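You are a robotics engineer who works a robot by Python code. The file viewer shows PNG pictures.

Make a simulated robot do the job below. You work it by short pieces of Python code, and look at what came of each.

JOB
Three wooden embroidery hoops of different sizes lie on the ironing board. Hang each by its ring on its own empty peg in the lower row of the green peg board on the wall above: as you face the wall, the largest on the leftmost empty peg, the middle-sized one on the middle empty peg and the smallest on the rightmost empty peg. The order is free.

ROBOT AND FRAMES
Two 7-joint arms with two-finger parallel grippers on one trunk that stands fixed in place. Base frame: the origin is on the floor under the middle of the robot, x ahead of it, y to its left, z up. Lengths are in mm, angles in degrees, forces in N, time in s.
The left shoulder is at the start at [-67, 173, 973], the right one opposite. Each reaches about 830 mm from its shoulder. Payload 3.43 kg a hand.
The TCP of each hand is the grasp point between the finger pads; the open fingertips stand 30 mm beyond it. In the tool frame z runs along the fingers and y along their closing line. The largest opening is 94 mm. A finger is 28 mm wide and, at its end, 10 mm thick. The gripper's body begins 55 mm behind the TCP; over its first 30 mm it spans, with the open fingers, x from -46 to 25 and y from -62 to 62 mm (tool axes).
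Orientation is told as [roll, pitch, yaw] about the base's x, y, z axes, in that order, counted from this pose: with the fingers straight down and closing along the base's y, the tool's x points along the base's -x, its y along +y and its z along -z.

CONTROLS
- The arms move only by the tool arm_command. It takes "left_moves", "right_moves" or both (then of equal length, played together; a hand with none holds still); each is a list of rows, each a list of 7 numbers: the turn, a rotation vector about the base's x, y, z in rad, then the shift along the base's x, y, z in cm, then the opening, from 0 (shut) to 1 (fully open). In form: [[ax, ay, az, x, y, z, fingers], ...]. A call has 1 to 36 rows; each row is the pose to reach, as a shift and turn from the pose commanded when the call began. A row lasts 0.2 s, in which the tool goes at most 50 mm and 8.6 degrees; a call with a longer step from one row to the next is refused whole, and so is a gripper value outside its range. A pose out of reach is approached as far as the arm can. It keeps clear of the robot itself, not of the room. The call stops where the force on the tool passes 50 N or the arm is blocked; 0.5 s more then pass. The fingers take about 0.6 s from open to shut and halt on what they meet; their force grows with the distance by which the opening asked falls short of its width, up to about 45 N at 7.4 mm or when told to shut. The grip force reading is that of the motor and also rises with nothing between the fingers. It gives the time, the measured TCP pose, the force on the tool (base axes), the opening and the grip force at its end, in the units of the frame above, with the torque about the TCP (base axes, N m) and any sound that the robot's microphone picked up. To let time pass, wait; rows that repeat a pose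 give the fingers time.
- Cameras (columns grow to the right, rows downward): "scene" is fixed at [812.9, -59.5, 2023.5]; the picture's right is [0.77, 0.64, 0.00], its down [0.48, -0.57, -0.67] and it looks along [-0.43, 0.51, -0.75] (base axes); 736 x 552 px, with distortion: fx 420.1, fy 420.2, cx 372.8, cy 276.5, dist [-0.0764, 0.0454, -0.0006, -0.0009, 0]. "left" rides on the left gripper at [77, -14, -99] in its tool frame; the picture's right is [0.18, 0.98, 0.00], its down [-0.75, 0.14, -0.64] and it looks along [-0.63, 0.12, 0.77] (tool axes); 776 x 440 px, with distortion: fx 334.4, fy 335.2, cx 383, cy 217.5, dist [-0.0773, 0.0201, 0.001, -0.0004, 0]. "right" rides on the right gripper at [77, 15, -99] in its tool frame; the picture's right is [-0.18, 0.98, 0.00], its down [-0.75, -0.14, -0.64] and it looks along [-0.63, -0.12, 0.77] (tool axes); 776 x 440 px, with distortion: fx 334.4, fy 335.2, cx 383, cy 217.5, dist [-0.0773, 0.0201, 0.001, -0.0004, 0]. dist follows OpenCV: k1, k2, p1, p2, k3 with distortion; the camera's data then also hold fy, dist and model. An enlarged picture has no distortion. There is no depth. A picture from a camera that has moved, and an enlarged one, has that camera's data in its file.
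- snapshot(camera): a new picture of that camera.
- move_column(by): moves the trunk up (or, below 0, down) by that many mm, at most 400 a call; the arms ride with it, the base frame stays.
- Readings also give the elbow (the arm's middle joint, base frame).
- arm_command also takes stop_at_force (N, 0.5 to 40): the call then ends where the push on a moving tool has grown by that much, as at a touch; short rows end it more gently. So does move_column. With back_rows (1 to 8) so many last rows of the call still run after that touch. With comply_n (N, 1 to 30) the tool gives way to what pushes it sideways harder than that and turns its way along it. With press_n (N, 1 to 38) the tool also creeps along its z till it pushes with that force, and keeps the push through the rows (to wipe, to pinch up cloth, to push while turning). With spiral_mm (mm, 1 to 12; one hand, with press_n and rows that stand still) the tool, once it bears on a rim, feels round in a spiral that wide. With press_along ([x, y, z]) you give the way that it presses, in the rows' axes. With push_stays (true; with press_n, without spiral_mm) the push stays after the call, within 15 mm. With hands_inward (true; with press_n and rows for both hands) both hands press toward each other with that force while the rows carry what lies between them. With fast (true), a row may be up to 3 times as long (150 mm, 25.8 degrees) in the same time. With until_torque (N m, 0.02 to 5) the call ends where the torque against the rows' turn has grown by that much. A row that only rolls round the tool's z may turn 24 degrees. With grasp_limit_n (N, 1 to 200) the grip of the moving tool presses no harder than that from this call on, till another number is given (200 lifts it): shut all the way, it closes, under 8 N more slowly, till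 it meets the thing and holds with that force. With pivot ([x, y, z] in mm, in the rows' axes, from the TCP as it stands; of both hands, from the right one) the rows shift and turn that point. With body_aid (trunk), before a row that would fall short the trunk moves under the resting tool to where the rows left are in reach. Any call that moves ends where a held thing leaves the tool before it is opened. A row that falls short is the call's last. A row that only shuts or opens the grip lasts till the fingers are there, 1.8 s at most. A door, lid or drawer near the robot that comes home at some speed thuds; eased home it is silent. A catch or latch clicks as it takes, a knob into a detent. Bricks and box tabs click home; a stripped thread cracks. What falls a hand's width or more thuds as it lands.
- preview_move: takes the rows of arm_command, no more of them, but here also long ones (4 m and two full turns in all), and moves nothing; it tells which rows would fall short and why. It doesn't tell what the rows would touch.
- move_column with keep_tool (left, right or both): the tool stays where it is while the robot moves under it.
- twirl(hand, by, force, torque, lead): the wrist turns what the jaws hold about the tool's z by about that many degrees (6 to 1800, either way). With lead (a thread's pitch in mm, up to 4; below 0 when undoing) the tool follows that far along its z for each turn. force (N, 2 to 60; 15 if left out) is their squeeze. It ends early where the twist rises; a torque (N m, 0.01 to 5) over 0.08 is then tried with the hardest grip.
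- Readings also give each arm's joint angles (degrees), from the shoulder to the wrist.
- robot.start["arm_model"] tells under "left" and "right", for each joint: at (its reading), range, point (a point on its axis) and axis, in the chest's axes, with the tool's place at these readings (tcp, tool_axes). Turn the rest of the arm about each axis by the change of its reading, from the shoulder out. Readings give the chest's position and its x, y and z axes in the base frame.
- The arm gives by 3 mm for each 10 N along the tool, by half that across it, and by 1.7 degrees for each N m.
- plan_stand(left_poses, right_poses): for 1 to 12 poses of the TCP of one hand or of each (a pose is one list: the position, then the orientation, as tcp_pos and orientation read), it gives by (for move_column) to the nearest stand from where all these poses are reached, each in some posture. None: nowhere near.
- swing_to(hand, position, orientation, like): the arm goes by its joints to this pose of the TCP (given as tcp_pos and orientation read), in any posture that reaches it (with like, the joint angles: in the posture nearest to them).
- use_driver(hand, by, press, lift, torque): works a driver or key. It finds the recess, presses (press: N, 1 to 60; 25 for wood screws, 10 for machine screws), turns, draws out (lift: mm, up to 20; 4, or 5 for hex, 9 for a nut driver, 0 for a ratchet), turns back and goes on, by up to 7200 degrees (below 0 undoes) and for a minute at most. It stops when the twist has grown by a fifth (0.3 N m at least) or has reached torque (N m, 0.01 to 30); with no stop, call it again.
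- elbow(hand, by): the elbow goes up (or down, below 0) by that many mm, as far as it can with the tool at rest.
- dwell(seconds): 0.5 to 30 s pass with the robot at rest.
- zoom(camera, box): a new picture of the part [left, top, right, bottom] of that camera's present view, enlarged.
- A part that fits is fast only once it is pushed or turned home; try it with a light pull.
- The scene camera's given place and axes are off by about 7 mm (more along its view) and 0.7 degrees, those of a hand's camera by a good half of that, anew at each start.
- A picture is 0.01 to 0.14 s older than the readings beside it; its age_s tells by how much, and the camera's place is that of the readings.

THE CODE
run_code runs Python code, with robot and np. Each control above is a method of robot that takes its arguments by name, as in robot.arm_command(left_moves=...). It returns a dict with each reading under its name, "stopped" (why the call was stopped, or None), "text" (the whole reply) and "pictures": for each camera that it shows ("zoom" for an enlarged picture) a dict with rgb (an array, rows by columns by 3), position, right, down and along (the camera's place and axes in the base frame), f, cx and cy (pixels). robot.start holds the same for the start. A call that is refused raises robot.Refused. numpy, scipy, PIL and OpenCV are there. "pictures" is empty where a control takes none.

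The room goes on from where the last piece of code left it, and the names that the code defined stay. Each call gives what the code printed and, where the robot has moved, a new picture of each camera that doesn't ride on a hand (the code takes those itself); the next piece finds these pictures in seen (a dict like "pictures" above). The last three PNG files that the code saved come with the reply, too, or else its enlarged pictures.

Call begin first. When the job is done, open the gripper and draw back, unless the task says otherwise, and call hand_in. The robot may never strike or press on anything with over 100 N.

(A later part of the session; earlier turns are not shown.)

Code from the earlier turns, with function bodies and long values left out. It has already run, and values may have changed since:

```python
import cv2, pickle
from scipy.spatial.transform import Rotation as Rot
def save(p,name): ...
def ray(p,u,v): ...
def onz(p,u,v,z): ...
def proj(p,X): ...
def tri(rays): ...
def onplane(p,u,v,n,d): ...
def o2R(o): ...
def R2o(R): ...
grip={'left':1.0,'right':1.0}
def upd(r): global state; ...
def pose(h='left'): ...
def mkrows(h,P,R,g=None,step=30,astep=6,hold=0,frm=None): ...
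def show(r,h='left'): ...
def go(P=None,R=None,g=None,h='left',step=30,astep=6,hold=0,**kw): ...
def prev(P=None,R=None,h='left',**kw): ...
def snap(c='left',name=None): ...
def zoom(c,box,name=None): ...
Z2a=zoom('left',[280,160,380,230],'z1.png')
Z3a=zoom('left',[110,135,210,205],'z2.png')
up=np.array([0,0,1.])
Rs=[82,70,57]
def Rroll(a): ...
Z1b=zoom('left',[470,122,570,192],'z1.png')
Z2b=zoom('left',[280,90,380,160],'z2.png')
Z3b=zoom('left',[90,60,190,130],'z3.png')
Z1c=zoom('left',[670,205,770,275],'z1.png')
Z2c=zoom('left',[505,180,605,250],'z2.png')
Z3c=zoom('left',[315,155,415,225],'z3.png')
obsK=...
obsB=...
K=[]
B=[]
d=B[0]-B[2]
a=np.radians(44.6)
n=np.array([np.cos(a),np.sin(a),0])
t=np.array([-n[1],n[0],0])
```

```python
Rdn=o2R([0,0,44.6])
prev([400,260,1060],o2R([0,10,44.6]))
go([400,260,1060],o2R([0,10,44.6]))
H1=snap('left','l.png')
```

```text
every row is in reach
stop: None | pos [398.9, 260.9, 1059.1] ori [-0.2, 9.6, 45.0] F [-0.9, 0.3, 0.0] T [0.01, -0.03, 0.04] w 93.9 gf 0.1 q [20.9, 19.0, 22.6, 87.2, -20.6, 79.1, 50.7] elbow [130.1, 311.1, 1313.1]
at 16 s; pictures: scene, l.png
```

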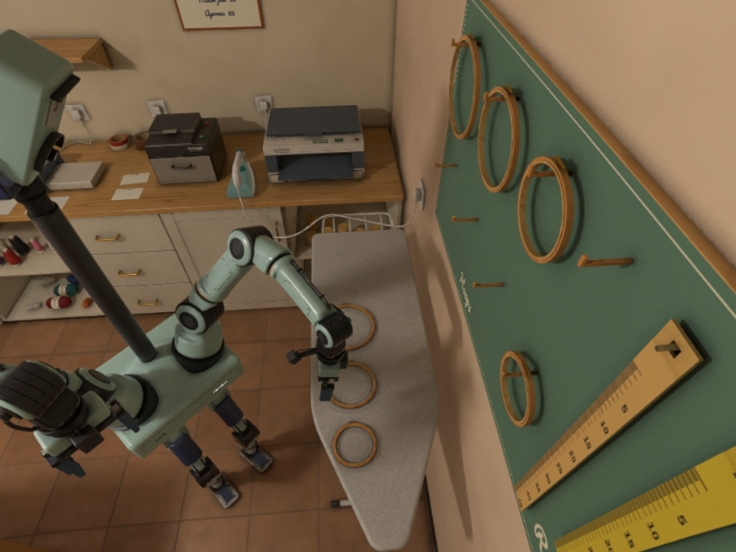

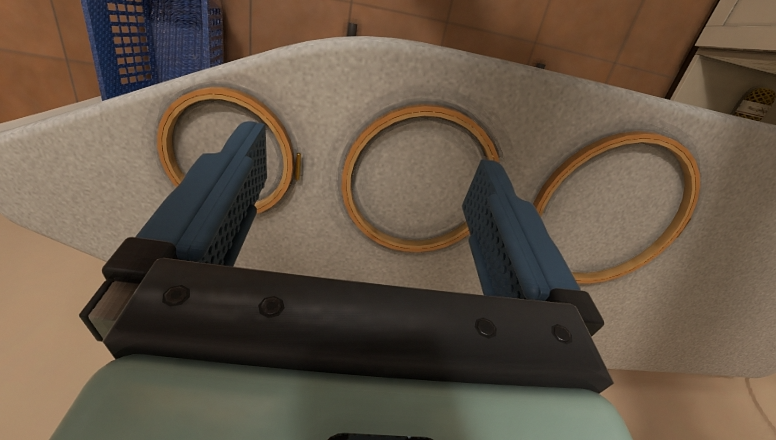

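```python
C0=[np.array([245,492,892.]),np.array([391,345,892.]),np.array([519,220,892.])]
def zoomon(X,rad,name=None,p=None,cam='left'):
    if p is None:p=snap(cam)
    pts=proj(p,[X+rad*np.array([np.cos(a),np.sin(a),0]) for a in np.linspace(0,6.28,24)])
    lo=pts.min(0);hi=pts.max(0);H,W=p['rgb'].shape[:2]
    return zoom(cam,[max(0,lo[0]),max(0,lo[1]),min(W,hi[0]),min(H,hi[1])],name)
HV={0:[],1:[],2:[]}
def grab():
    p=snap()
    for i in range(3):
        u=proj(p,C0[i])[0]
        if 60<u[0]<716 and 30<u[1]<260: HV[i].append(zoomon(C0[i],Rs[i]+18,p=p))
grab()
go(C0[2]-n*35+up*190-t*5,o2R([0,14,44.6]));grab();save(HV[2][-1],'z3.png')
go(C0[1]-n*35+up*210-t*5,o2R([0,14,44.6]));grab();save(HV[1][-1],'z2.png')
go(C0[0]-n*35+up*230-t*5,o2R([0,14,44.6]));grab();save(HV[0][-1],'z1.png')
print({k:len(v) for k,v in HV.items()})
```

```text
stop: None | pos [498.4, 191.5, 1080.5] ori [0.0, 14.4, 44.3] F [0.3, 0.4, 0.1] T [-0.02, -0.03, 0.02] w 93.9 gf 0.2 q [5.1, 43.3, 22.0, 46.6, -23.7, 100.2, 54.9] elbow [237.8, 252.5, 1242.1]
stop: None | pos [370.0, 316.5, 1102.9] ori [-0.2, 13.8, 44.7] F [0.1, 0.4, -0.6] T [0.04, 0.02, 0.02] w 93.9 gf 0.1 q [25.9, 15.0, 19.8, 80.8, -15.7, 89.9, 39.5] elbow [109.2, 315.9, 1326.2]
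stop: None | pos [223.7, 465.6, 1121.5] ori [0.1, 14.2, 44.4] F [-1.7, -0.1, -0.7] T [-0.04, -0.01, -0.03] w 93.9 gf 0.0 q [44.5, 0.7, 5.6, 86.5, -12.0, 91.2, 5.7] elbow [31.8, 306.4, 1354.0]
{0: 4, 1: 4, 2: 3}
at 22 s; pictures: scene, z3.png, z2.png, z1.png
```

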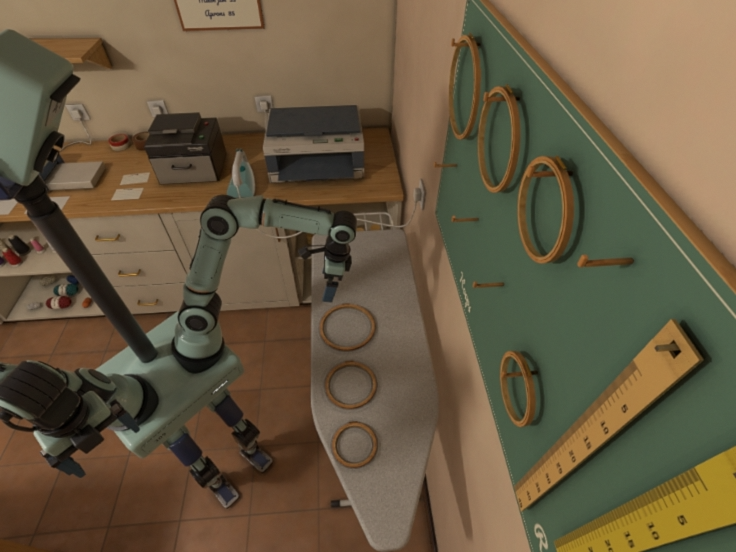

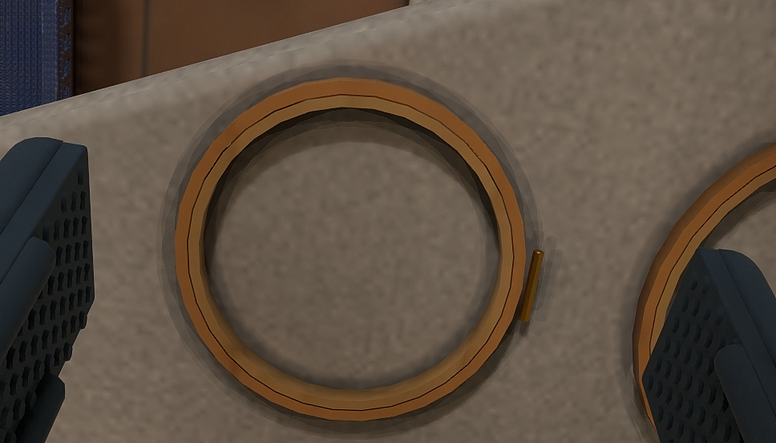

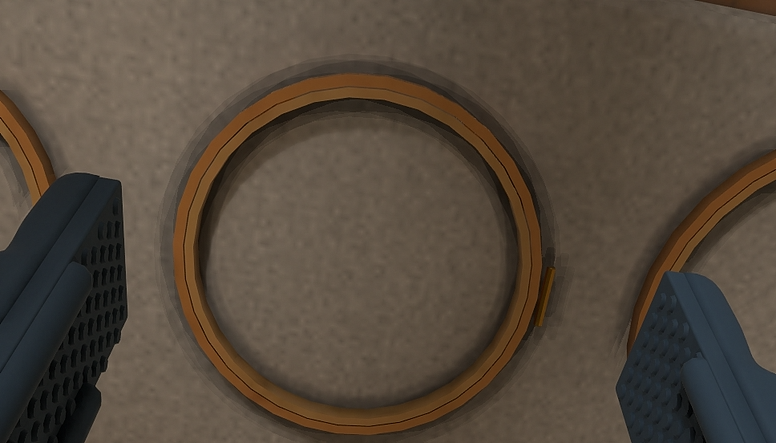

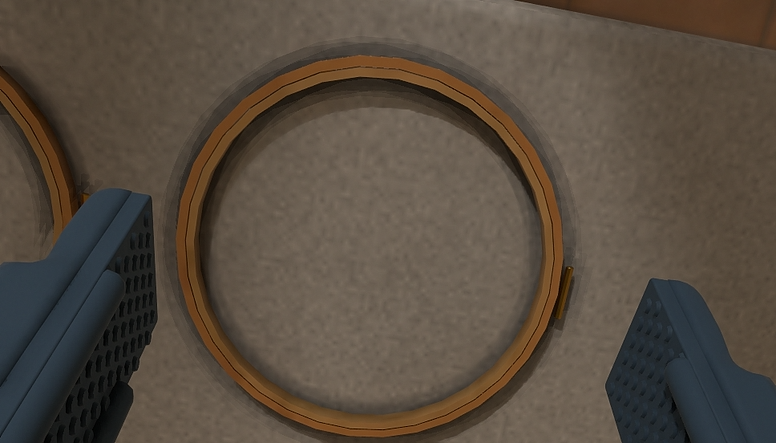

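```python
from scipy.optimize import least_squares
def woodmask(p):
    hsv=cv2.cvtColor(p['rgb'],cv2.COLOR_RGB2HSV)
    return ((hsv[...,0]>5)&(hsv[...,0]<24)&(hsv[...,1]>135)&(hsv[...,2]>40)).astype(np.uint8)
def seam(p):
    g=p['rgb'][...,0].astype(np.uint8)
    bh=cv2.morphologyEx(g,cv2.MORPH_BLACKHAT,np.ones((5,5),np.uint8))
    m=cv2.morphologyEx(woodmask(p),cv2.MORPH_CLOSE,np.ones((5,5),np.uint8))
    m=cv2.erode(m,np.ones((7,7),np.uint8))
    v,u=np.nonzero((bh>18)&(m>0));return np.stack([u,v],1).astype(float)
def rays(p,uv):
    x=(uv[:,0]-p['cx'])/p['f'];y=(uv[:,1]-p['cy'])/p.get('fy',p['f'])
    d=np.array(p['along'])[None]+x[:,None]*np.array(p['right'])+y[:,None]*np.array(p['down'])
    return np.array(p['position'],float),d
HC=[]
for i in range(3):
    data=[]
    for p in HV[i]:
        o,d=rays(p,seam(p));X=o+d*((892-o[2])/d[:,2])[:,None]
        rr=np.linalg.norm(X[:,:2]-C0[i][:2],axis=1);k=np.abs(rr-Rs[i])<22
        data.append((o,d[k]))
    def res(x):
        out=[]
        for o,d in data:
            X=o+d*((x[2]-o[2])/d[:,2])[:,None];out.append(np.linalg.norm(X[:,:2]-x[:2],axis=1)-x[3])
        return np.concatenate(out)
    s=least_squares(res,[*C0[i],Rs[i]],loss='soft_l1',f_scale=0.7)
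    HC.append(s.x);print(i,s.x,[len(d) for o,d in data],np.median(np.abs(s.fun)))
# edges in the last views
def rad(p,u,v,i,z=None):
    X=onz(p,u,v,HC[i][2] if z is None else z);d=X[:2]-HC[i][:2];return round(float(np.linalg.norm(d)),1),round(float(np.degrees(np.arctan2(d[1],d[0]))),1)
print('large',[rad(HV[0][3],u,v,0) for u,v in [(177,240),(188,240),(198,240),(370,437),(370,429),(370,420),(565,293)]])
print('mid',[rad(HV[1][2],u,v,1) for u,v in [(174,250),(185,250),(196,250),(546,296)]])
print('small',[rad(HV[2][1],u,v,2) for u,v in [(175,245),(189,245),(202,245),(532,286)]])
```

```text
0 [257.7 493.6 883.   85.8] [1568, 1826, 1264, 1929] 0.7468147009866613
1 [407.8 345.  885.6  71. ] [1412, 1304, 1635, 1412] 0.6889629940764905
2 [534.9 217.3 887.9  55.4] [1471, 1843, 1393] 0.38058276031533467
large [(90.6, -43.5), (85.6, -44.0), (81.1, -44.4), (92.0, 51.9), (87.3, 51.8), (82.0, 51.8), (93.8, 135.4)]
mid [(74.1, -41.9), (69.7, -42.3), (65.4, -42.8), (79.5, 136.1)]
small [(59.4, -42.8), (54.7, -43.4), (50.4, -44.0), (63.3, 136.9)]
at 22 s; pictures: none, as the robot has not moved
```

```python
p=HV[0][3]
for z in (876,873,870,867): print(z,rad(p,370,411,0,z))
def graspframe(i,ang):
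    e=np.array([np.cos(np.radians(ang)),np.sin(np.radians(ang)),0])
    G=np.array([HC[i][0],HC[i][1],HC[i][2]])+e*HC[i][3]
    return G,o2R([0,0,ang+90])
G,Rg=graspframe(0,-44.6);print(G)
go(G+up*110,Rg,g=0.36)
go(G+up*55,Rg,step=15,hold=2)
p=snap('left','l.png')
z=zoom('left',[260,60,560,260],'z1.png')
```

```text
876 (80.2, 51.6)
873 (81.7, 51.6)
870 (83.2, 51.6)
867 (84.6, 51.6)
[318.8 433.3 883. ]
stop: None | pos [318.8, 431.7, 993.3] ori [0.1, -0.3, 45.4] F [0.5, -0.3, 0.1] T [-0.01, 0.0, -0.01] w 34.1 gf 0.1 q [42.8, 9.6, 14.7, 102.0, -21.8, 57.1, 26.3] elbow [69.4, 331.2, 1333.3]
stop: None | pos [319.1, 433.0, 937.8] ori [0.0, 0.3, 45.5] F [0.0, -0.2, 0.0] T [-0.02, 0.01, 0.02] w 34.1 gf 0.1 q [42.8, 15.0, 12.7, 104.9, -24.5, 49.4, 28.2] elbow [90.2, 346.0, 1316.5]
at 25 s; pictures: scene, l.png, z1.png
```

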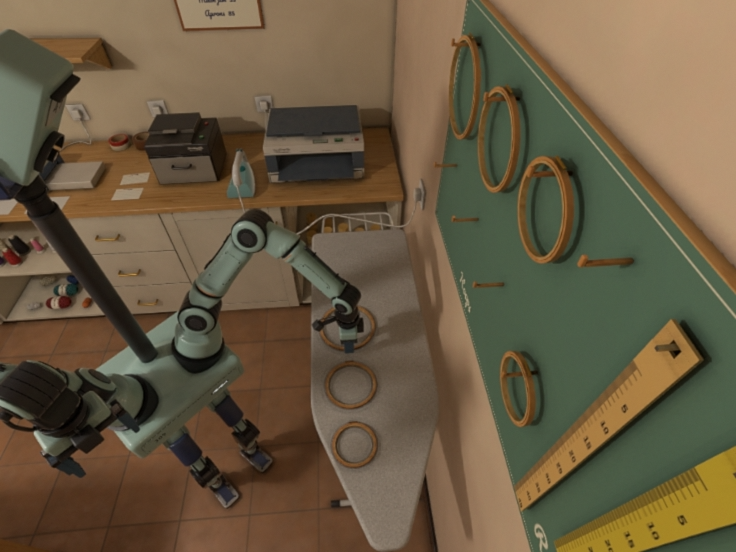

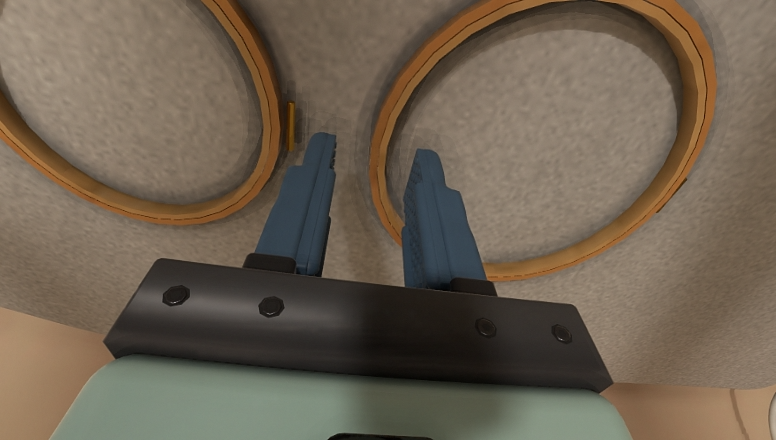

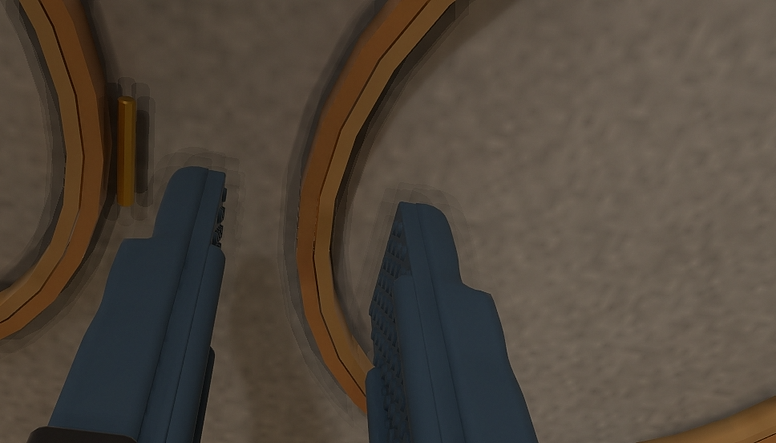

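```python
P,R=pose()
print('seam pts',[rad(z,u,v,0) for u,v in [(316,250),(340,140),(400,45)]])
print('tip proj',proj(z,[P+R@np.array([x,y,30]) for x,y in [(14,-17),(14,17),(-14,17)]]))
r=go([G[0],G[1],893],Rg,step=3,stop_at_force=4)
z=zoom('left',[260,60,560,260],'z1.png')
```

```text
seam pts [(84.6, -32.1), (83.2, -52.6), (81.7, -69.4)]
tip proj [[240.5 161.2]
 [409.  190.2]
 [377.1 301. ]]
stop: stopped in row 12 (left hand): the force on the tool changed by as much as was asked; the commanded pose now lies on the row's line, as far along as the tool got | pos [318.0, 435.0, 908.6] ori [0.1, -0.3, 45.5] F [0.3, -0.1, 0.7] T [0.03, -0.04, 0.03] w 34.1 gf 0.1 q [42.7, 17.9, 11.3, 106.4, -26.4, 44.6, 29.5] elbow [100.2, 354.0, 1305.9]
at 27 s; pictures: scene, z1.png
```

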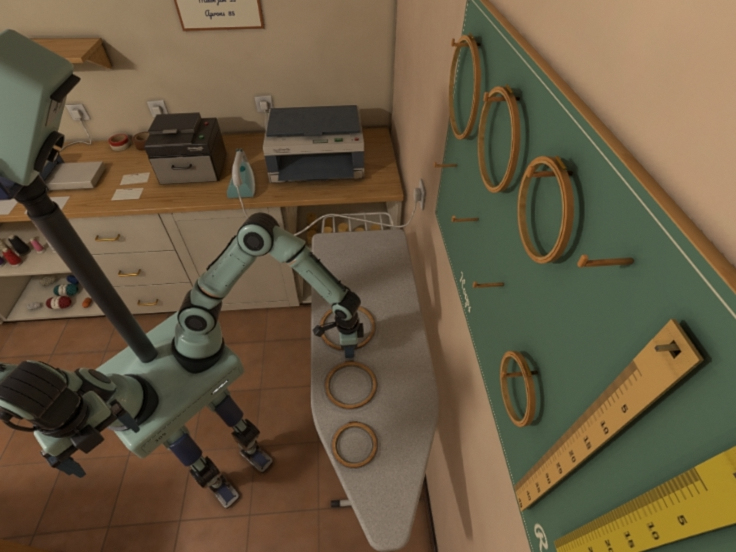

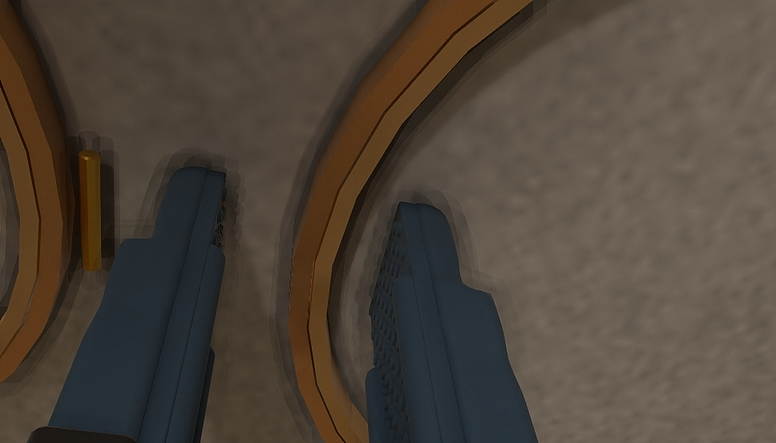

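```python
P,R=pose()
print([ (R.T@(onz(z,u,v,888)-P)).round(1) for u,v in [(310,300),(318,250),(340,190)]])
r=upd(robot.arm_command(left_moves=[[0,0,0,0,0,0.06,0.36]]));show(r)
r=upd(robot.arm_command(left_moves=[[0,0,0,0,0,0,0]]*3,grasp_limit_n=30));grip['left']=0;show(r)
z=zoom('left',[260,60,560,260],'z1.png')
```

```text
[array([-8.3, -1.7, 20.6]), array([ 4.1, -2.2, 20.6]), array([17.8, -0.5, 20.5])]
stop: None | pos [318.9, 434.2, 909.6] ori [0.2, -0.3, 45.5] F [0.1, 0.0, -0.8] T [-0.02, 0.05, 0.01] w 34.1 gf 0.1 q [42.5, 17.8, 11.2, 106.4, -26.5, 44.6, 29.7] elbow [100.2, 354.0, 1305.9]
stop: None | pos [318.8, 434.2, 909.5] ori [0.2, -0.3, 45.5] F [0.6, -0.4, -0.2] T [-0.01, -0.03, 0.01] w 10.6 gf 27.5 q [42.5, 17.8, 11.2, 106.4, -26.5, 44.6, 29.8] elbow [100.2, 354.0, 1305.9]
at 30 s; pictures: scene, z1.png
```

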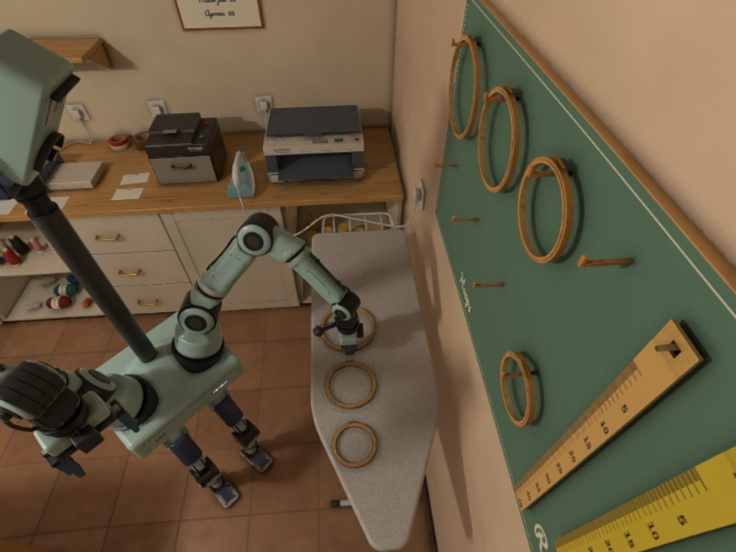

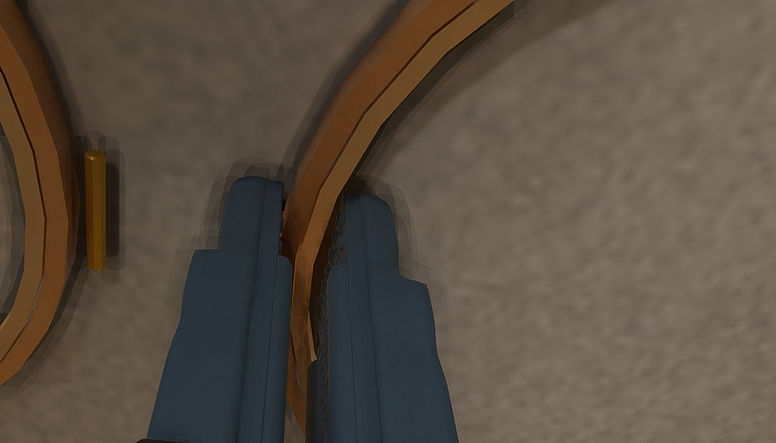

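```python
pA=snap('left','l0.png')
P,R=pose()
go(P+up*30,R,step=5)
go(P+up*140,R,step=15)
pB=snap('left','l.png')
```

```text
stop: None | pos [318.8, 434.4, 938.8] ori [0.1, -0.3, 45.5] F [0.2, 0.6, 0.0] T [-0.04, -0.03, -0.01] w 10.6 gf 27.2 q [42.3, 14.6, 12.0, 105.1, -24.3, 49.0, 28.0] elbow [88.4, 342.8, 1315.5]
stop: None | pos [317.6, 433.7, 1051.9] ori [0.1, -0.3, 45.5] F [0.0, 0.1, -0.8] T [-0.02, 0.02, -0.04] w 10.6 gf 27.3 q [40.0, 5.6, 13.3, 96.1, -19.0, 66.4, 23.8] elbow [56.0, 312.2, 1342.0]
at 34 s; pictures: scene, l0.png, l.png
```

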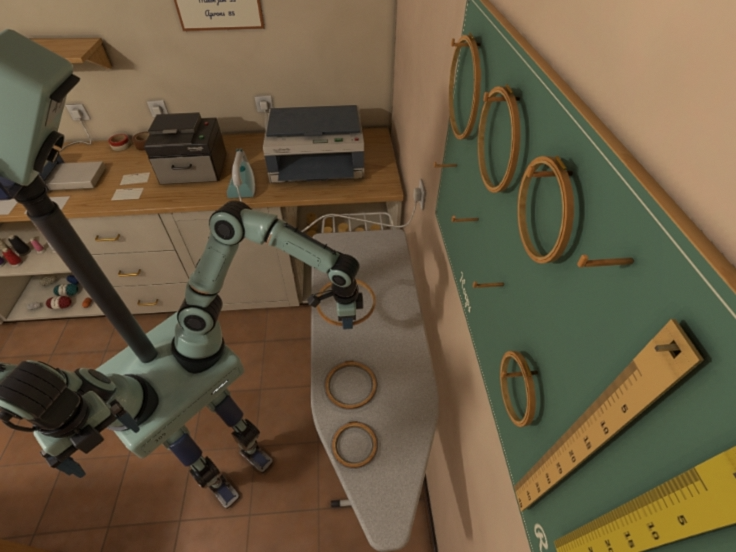

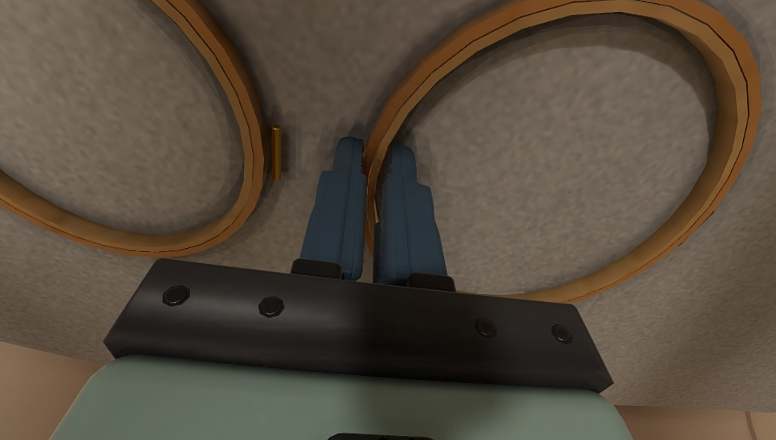

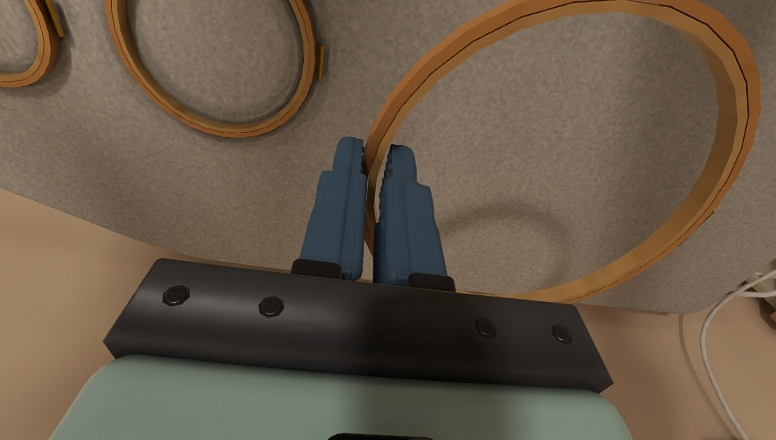

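```python
def undist_rays(p,uv):
    if 'dist' in p:
        Kk=np.array([[p['f'],0,p['cx']],[0,p['fy'],p['cy']],[0,0,1.]])
        xy=cv2.undistortPointsIter(uv.reshape(-1,1,2).astype(float),Kk,np.array(p['dist'],float),None,None,(3,50,1e-9))[:,0]
    else: xy=(uv-[p['cx'],p['cy']])/p['f']
    return np.array(p['position'],float),np.array(p['along'])[None]+xy[:,:1]*np.array(p['right'])+xy[:,1:]*np.array(p['down'])
def fit_held(p,r0,zs=(16,18,20,22)):
    P,R=pose();o,d=undist_rays(p,seam(p));o=R.T@(o-P);d=d@R
    for z in zs:
        X=o+d*((z-o[2])/d[:,2])[:,None]
        k=np.abs(np.linalg.norm(X[:,:2]-[0,r0],axis=1)-r0)<12
        s=least_squares(lambda x:np.linalg.norm(X[k,:2]-x[:2],axis=1)-x[2],[0,r0,r0],loss='soft_l1',f_scale=0.5)
        print(z,s.x,k.sum(),np.median(np.abs(s.fun)).round(2))
fit_held(pB,84)
Rb=Rroll(90)
Ppre=B[0]-n*170-up*140
print(Ppre);prev(Ppre,Rb,step=20,astep=5)
```

```text
16 [ 2.  74.1 79.6] 1028 0.17
18 [ 1.3 75.5 80.6] 1128 0.19
20 [ 0.2 77.  81.7] 1191 0.21
22 [-1.1 78.5 83.1] 1191 0.21
[ 306.4  612.5 1318. ]
every row is in reach
at 34 s; pictures: scene
```

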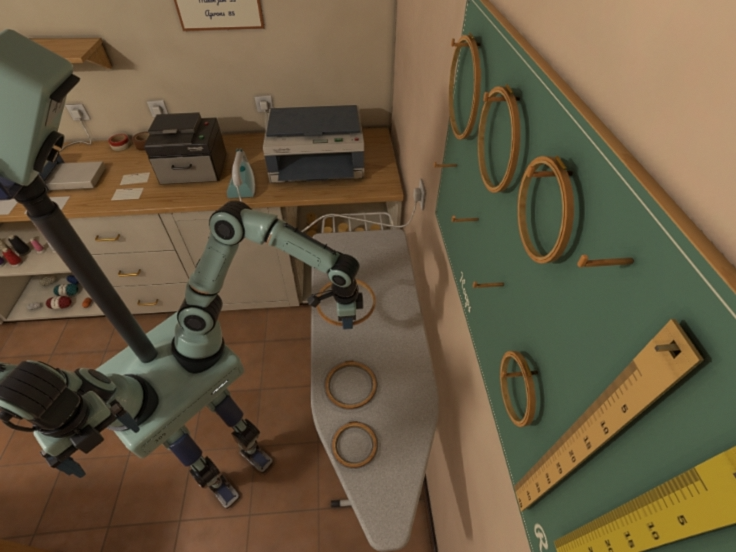

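```python
go(Ppre,Rb,step=20,astep=4.5)
p=snap('left','l.png')
print(proj(p,[K[0],B[0]]))
```

```text
stop: None | pos [306.8, 611.7, 1316.1] ori [89.8, 0.0, -45.2] F [-0.3, 0.5, -0.6] T [-0.04, 0.03, -0.01] w 10.6 gf 27.7 q [6.6, -18.8, -29.7, 106.0, -165.0, 17.6, 52.8] elbow [-75.4, 291.5, 1359.3]
[[579.8 138.6]
 [546.9 108.4]]
at 40 s; pictures: scene, l.png
```

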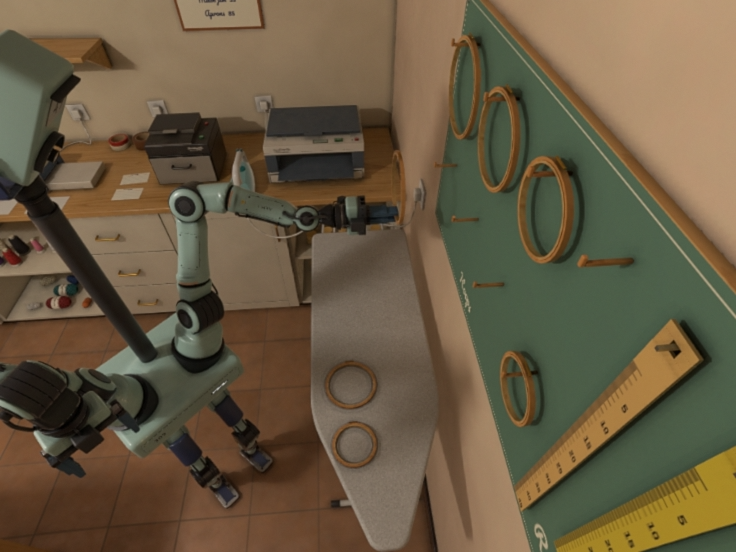

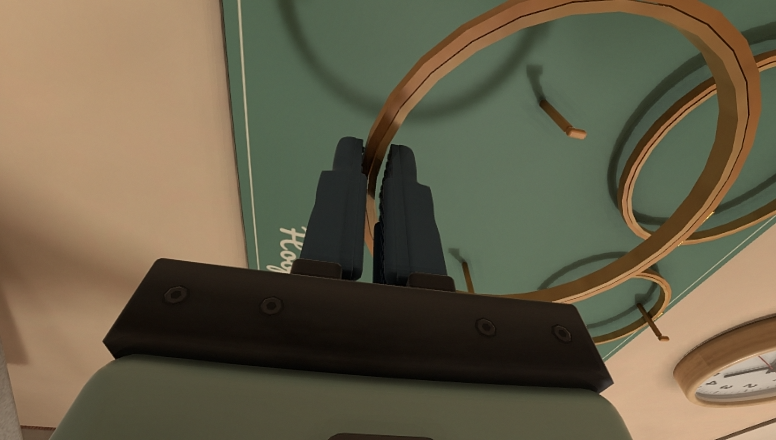

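```python
Za=zoom('left',[515,80,615,150],'z1.png')
P1=B[0]-n*112;P1[2]=1335
prev(P1,Rb,step=10)
go(P1,Rb,step=10,hold=1)
p=snap('left','l.png')
u=proj(p,(K[0]+B[0])/2)[0]
Zb=zoom('left',[u[0]-65,u[1]-50,u[0]+65,u[1]+45],'z2.png')
```

```text
every row is in reach
stop: None | pos [349.4, 654.1, 1334.7] ori [90.3, 0.0, -45.1] F [-0.2, 0.7, -0.1] T [0.03, -0.01, -0.01] w 10.6 gf 27.9 q [-19.1, -11.1, -54.6, 90.6, -159.8, 12.7, 47.5] elbow [-31.4, 321.1, 1348.3]
at 42 s; pictures: scene, z1.png, l.png, z2.png
```

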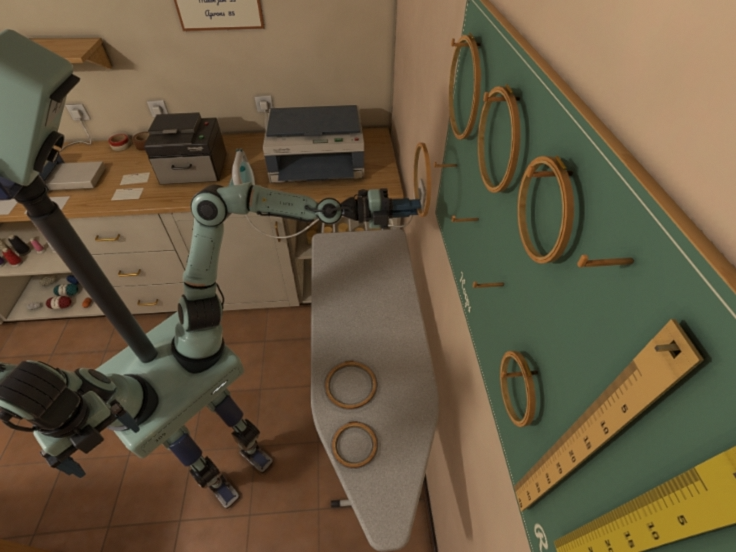

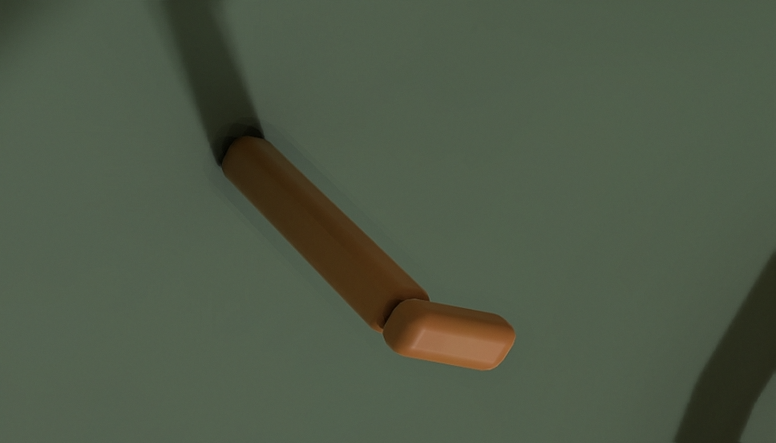

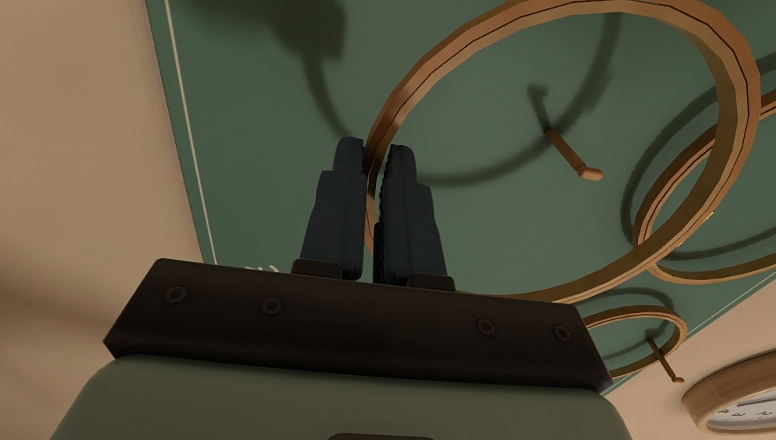

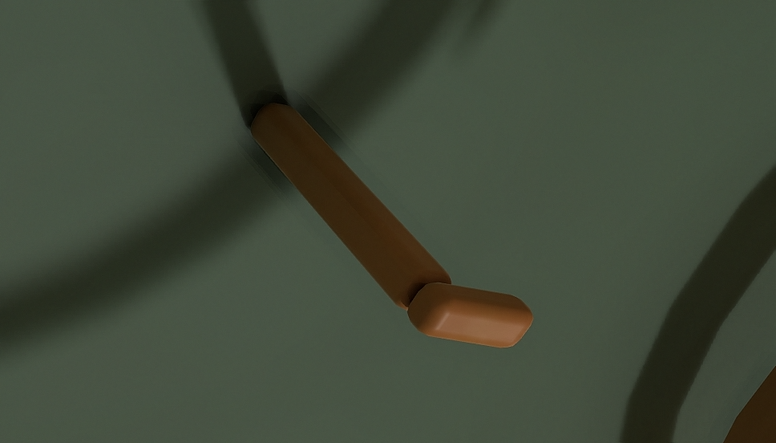

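```python
obsK[0]+=[(Za,450,334),(Zb,470,315)]
obsB[0]+=[(Za,246,157),(Zb,274,123)]
def corr(p,x):
    Rc=np.stack([p['right'],p['down'],p['along']],1)
    U,_,Vt=np.linalg.svd(Rc);Rc=U@Vt
    q=dict(p);q['position']=np.array(p['position'])+Rc@x[:3]
    Rn=Rc@Rot.from_rotvec(np.radians(x[3:6])).as_matrix()
    q['right'],q['down'],q['along']=Rn.T;return q
rng=np.random.default_rng(0)
seamdata=[]
for i in range(3):
    for p in HV[i]:
        uv=seam(p);o,d=rays(p,uv);X=o+d*((HC[i][2]-o[2])/d[:,2])[:,None]
        k=np.abs(np.linalg.norm(X[:,:2]-HC[i][:2],axis=1)-HC[i][3])<3;uv=uv[k]
        seamdata.append((i,p,uv[rng.choice(len(uv),40,replace=False)]))
def resid(x):
    out=[x[:3]/3,x[3:6]/0.35]
    for j,obs in enumerate(obsK+obsB):
        X=x[6+3*j:9+3*j]
        for p,u,v in obs:
            o,d=ray(corr(p,x),u,v);out.append(np.cross(X-o,d)/0.7)
    h=x[24:]
    for i,p,uv in seamdata:
        o,d=rays(corr(p,x),uv);X=o+d*((h[9]-o[2])/d[:,2])[:,None]
        out.append((np.linalg.norm(X[:,:2]-h[3*i:3*i+2],axis=1)-h[3*i+2])/0.7/3.5)
    return np.concatenate(out)
x0=np.concatenate([np.zeros(6),*K,*B,*[[h[0],h[1],h[3]] for h in HC],[888]])
s=least_squares(resid,x0);CX=s.x[:6]
np.set_printoptions(precision=2,suppress=True)
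print('cam',CX,'rms',np.sqrt(np.mean(s.fun**2)),np.sqrt(np.mean(resid(x0)**2)))
print(s.x[6:24].reshape(6,3));print(s.x[24:])
print(s.x[6:24].reshape(6,3)@np.stack([n,t],1))
fit_held(corr(p if False else snap(),CX),84)
```

```text
cam [ 3.74 -0.7   0.77  0.18  0.12  0.39] rms 0.31405124710749144 1.2033621002010062
[[ 386.64  697.55 1461.29]
 [ 527.19  557.23 1461.85]
 [ 654.56  430.4  1462.08]
 [ 424.3   735.53 1457.14]
 [ 564.92  594.91 1457.09]
 [ 692.13  468.19 1457.49]]
[253.75 495.49  85.63 402.82 346.81  70.93 531.17 219.07  56.01 883.75]
[[ 765.08  225.19]
 [ 766.63   26.6 ]
 [ 768.27 -153.15]
 [ 818.57  225.79]
 [ 819.96   26.93]
 [ 821.56 -152.62]]
16 [ 5.99 79.58 79.35] 933 0.19
18 [ 4.81 81.14 80.63] 960 0.2
20 [ 3.52 82.67 81.99] 960 0.2
22 [ 2.24 84.2  83.36] 964 0.2
at 42 s; pictures: none, as the robot has not moved
```

```python
K=[s.x[6+3*j:9+3*j] for j in range(3)];B=[s.x[15+3*j:18+3*j] for j in range(3)]
HC=[np.array([*s.x[24+3*i:26+3*i],s.x[33],s.x[26+3*i]]) for i in range(3)]
d=B[0]-B[2];a=np.arctan2(d[1],d[0])-np.pi/2;print(np.degrees(a))
zs=zoom('scene',[370,130,490,230],'z1.png')
P,R=pose()
print(proj(zs,[K[0],B[0],P+R@[0,0,30],P+R@[0,165,25]]))
zoom('left',[320,110,440,230],'z2.png');
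```

```text
45.052601853339056
[[409.82 199.4 ]
 [528.72 200.82]
 [324.53 437.47]
 [345.53 130.42]]
at 42 s; pictures: z1.png, z2.png
```

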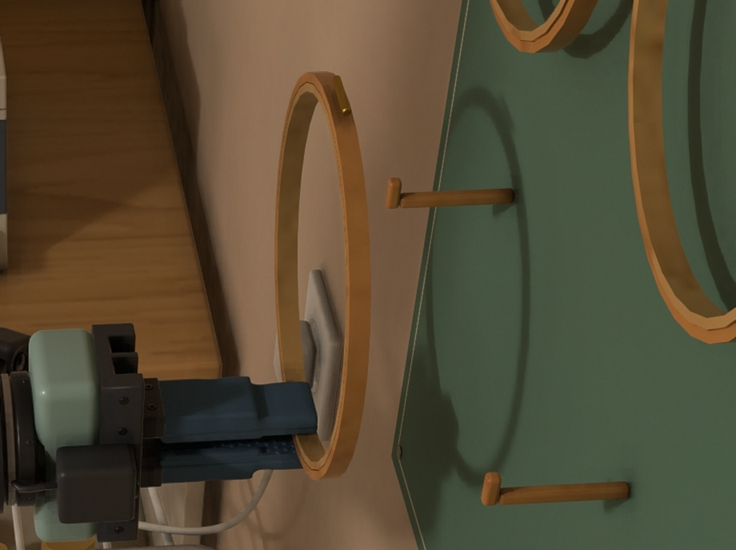

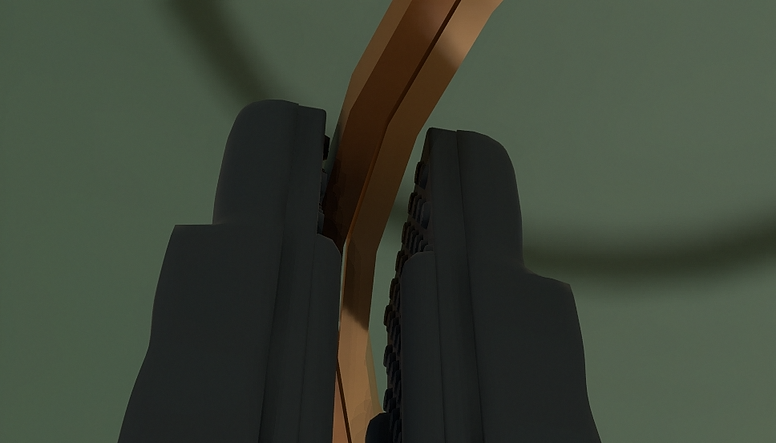

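```python
a=np.radians(45.0);n=np.array([np.cos(a),np.sin(a),0]);t=np.array([-n[1],n[0],0])
Rh=np.stack([-up,t,n],1);Rb=Rroll(90)
P2=B[0]-n*49-t*1;P2[2]=1325
prev(P2,Rb,step=5)
go(P2,Rb,step=5,stop_at_force=5)
p=snap('left','l.png')
zs=zoom('scene',[390,130,510,230],'z1.png')
```

```text
every row is in reach
stop: None | pos [389.5, 700.3, 1324.5] ori [89.8, 0.0, -45.1] F [-0.6, 0.1, 0.0] T [-0.01, 0.02, 0.02] w 10.6 gf 27.5 q [-76.7, -13.6, -108.7, 75.6, -145.0, 10.0, 28.3] elbow [10.6, 366.4, 1321.3]
at 45 s; pictures: scene, l.png, z1.png
```

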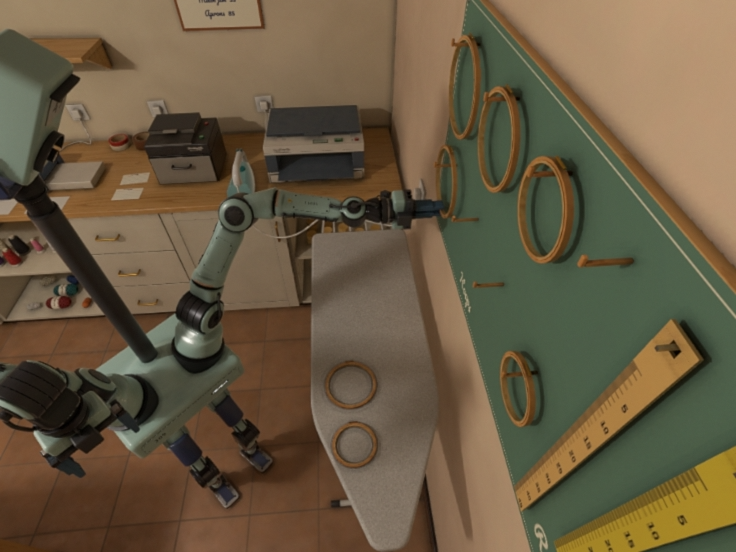

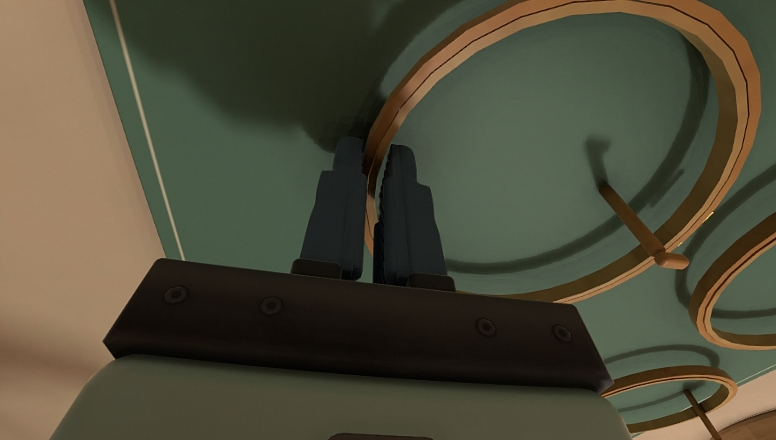

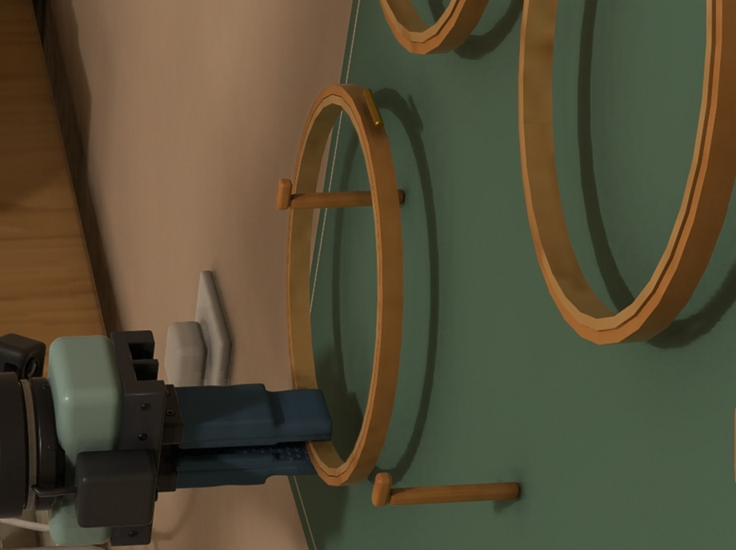

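```python
P3=P2.copy();P3[2]=1305
go(P3,Rb,step=4,stop_at_force=3)
P3[2]=1288
go(P3,Rb,step=1,stop_at_force=2.5)
p=snap('left','l.png')
zs=zoom('scene',[390,130,510,230],'z1.png')
zoom('left',[600,160,776,300],'z2.png');
```

```text
stop: None | pos [389.4, 699.6, 1306.0] ori [90.1, 0.0, -45.3] F [0.0, 0.6, 0.2] T [0.01, 0.03, 0.02] w 10.6 gf 27.7 q [-72.1, -18.8, -98.9, 79.1, -147.2, 15.4, 23.9] elbow [-3.0, 382.6, 1306.5]
stop: stopped in row 15 (left hand): the force on the tool changed by as much as was asked; the commanded pose now lies on the row's line, as far along as the tool got | pos [390.0, 700.2, 1294.3] ori [90.2, 0.0, -45.3] F [-0.5, -0.1, 0.2] T [0.0, -0.03, -0.02] w 10.6 gf 27.9 q [-71.9, -20.9, -97.2, 80.5, -149.5, 17.4, 23.8] elbow [-8.4, 394.0, 1299.4]
at 50 s; pictures: scene, l.png, z1.png, z2.png
```

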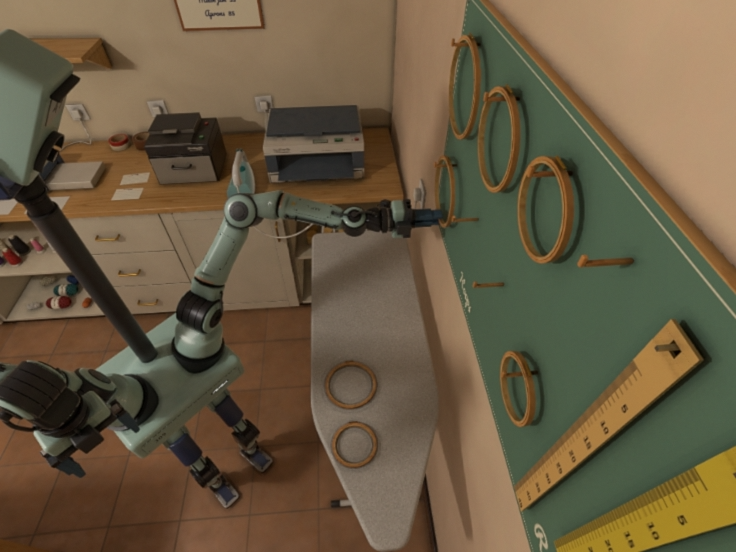

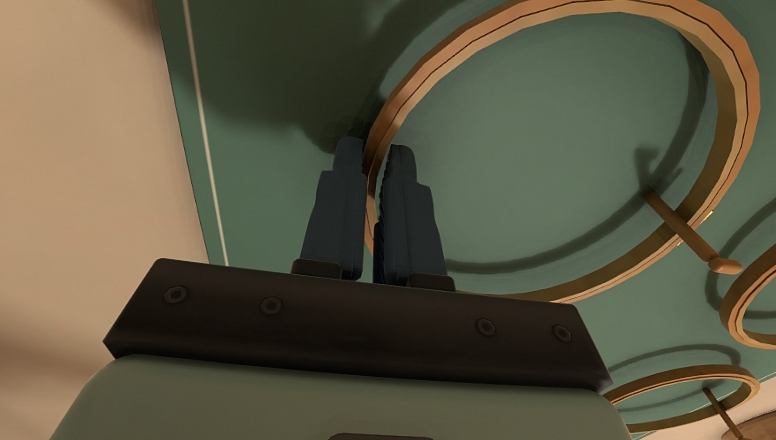

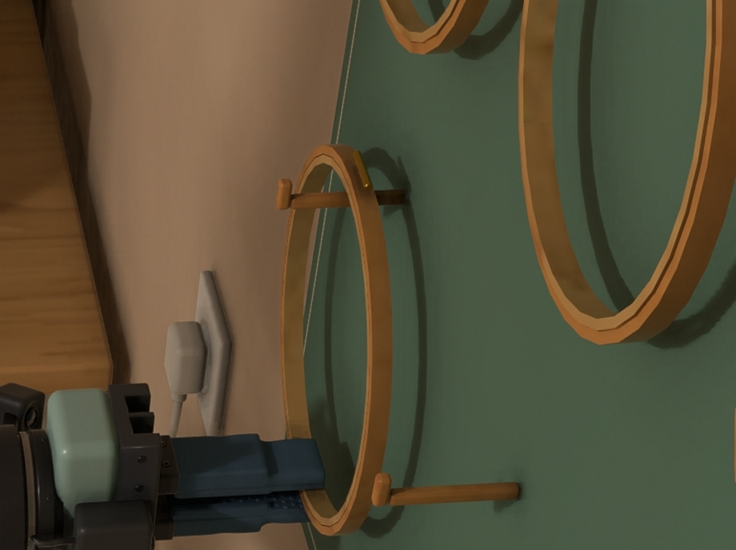

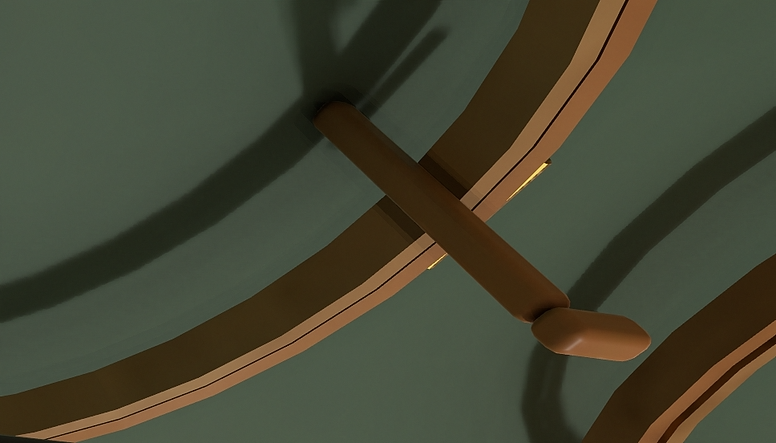

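```python
r=upd(robot.arm_command(left_moves=[[0,0,0,0,0,0,g] for g in (0.12,0.17,0.22,0.3,0.38,0.38)]));grip['left']=0.38;show(r)
upd(robot.dwell(seconds=1.0))
p=snap('left','l.png')
zs=zoom('scene',[390,130,510,230],'z1.png')
```

```text
stop: None | pos [390.2, 700.1, 1294.8] ori [89.9, 0.0, -45.2] F [-0.4, 0.0, -1.1] T [0.0, 0.01, 0.01] w 35.3 gf 0.0 q [-72.1, -20.3, -98.0, 80.2, -148.4, 16.7, 23.5] elbow [-7.1, 389.2, 1301.4]
at 53 s; pictures: scene, l.png, z1.png
```

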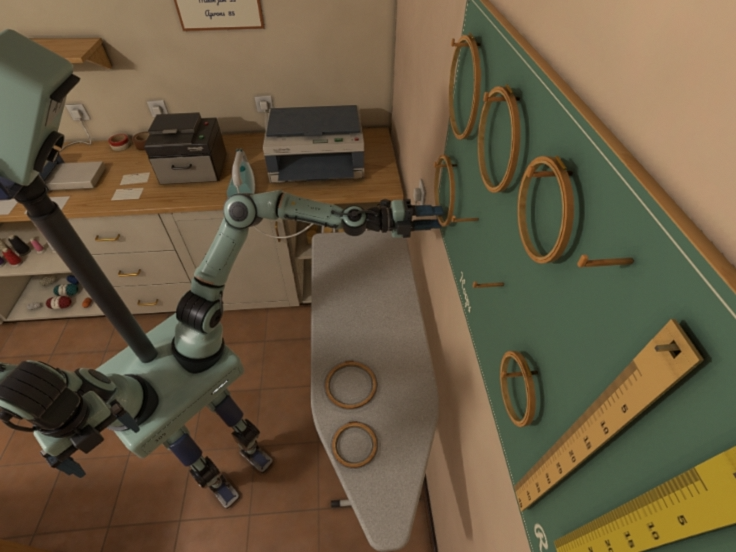

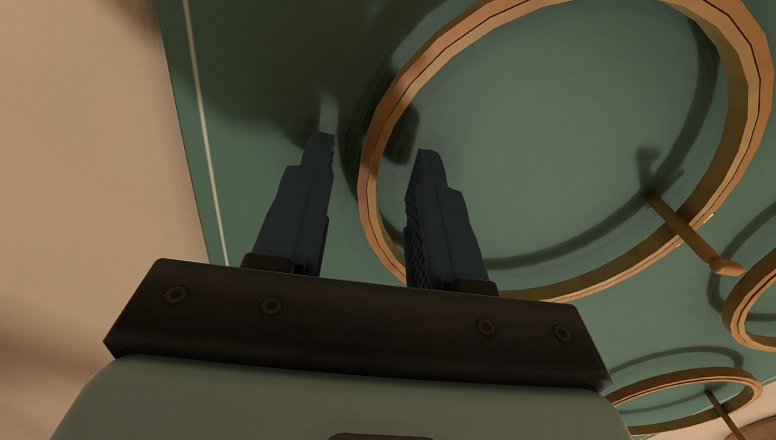

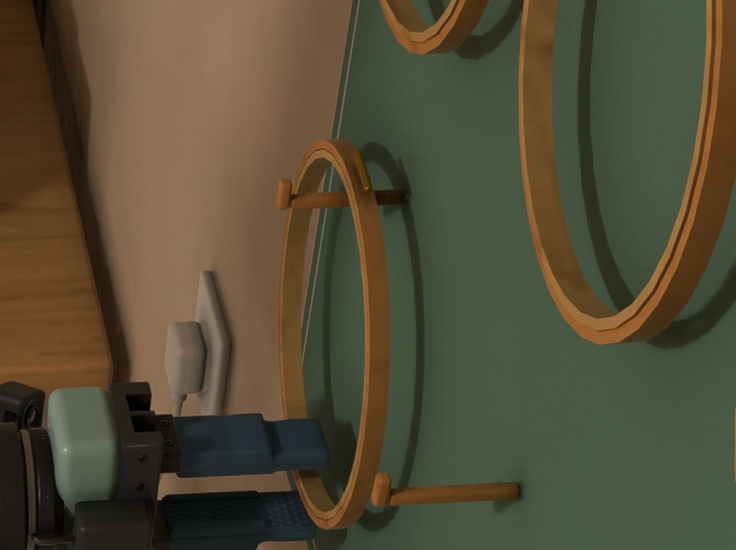

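```python
P,R=pose()
go(P-n*30,Rb,step=6)
go(P-n*140,Rb,step=15)
p=snap('left','l.png')
G,Rg=graspframe(1,-44.2);print(G)
prev(G+up*170,Rg,step=20,astep=5)
```

```text
stop: None | pos [370.2, 680.5, 1294.5] ori [89.8, 0.0, -44.7] F [0.1, -0.4, -0.3] T [0.01, 0.03, -0.01] w 35.3 gf 0.1 q [-57.4, -22.2, -81.1, 88.7, -147.5, 21.4, 20.3] elbow [-36.5, 387.2, 1308.9]
stop: None | pos [291.3, 599.7, 1295.8] ori [90.3, 0.2, -45.1] F [-0.9, -0.7, 0.1] T [-0.01, 0.02, -0.02] w 35.3 gf 0.0 q [-23.9, -33.5, -44.5, 113.5, -144.7, 30.0, 15.5] elbow [-133.0, 350.5, 1306.7]
[453.67 297.36 883.75]
every row is in reach
at 57 s; pictures: scene, l.png
```

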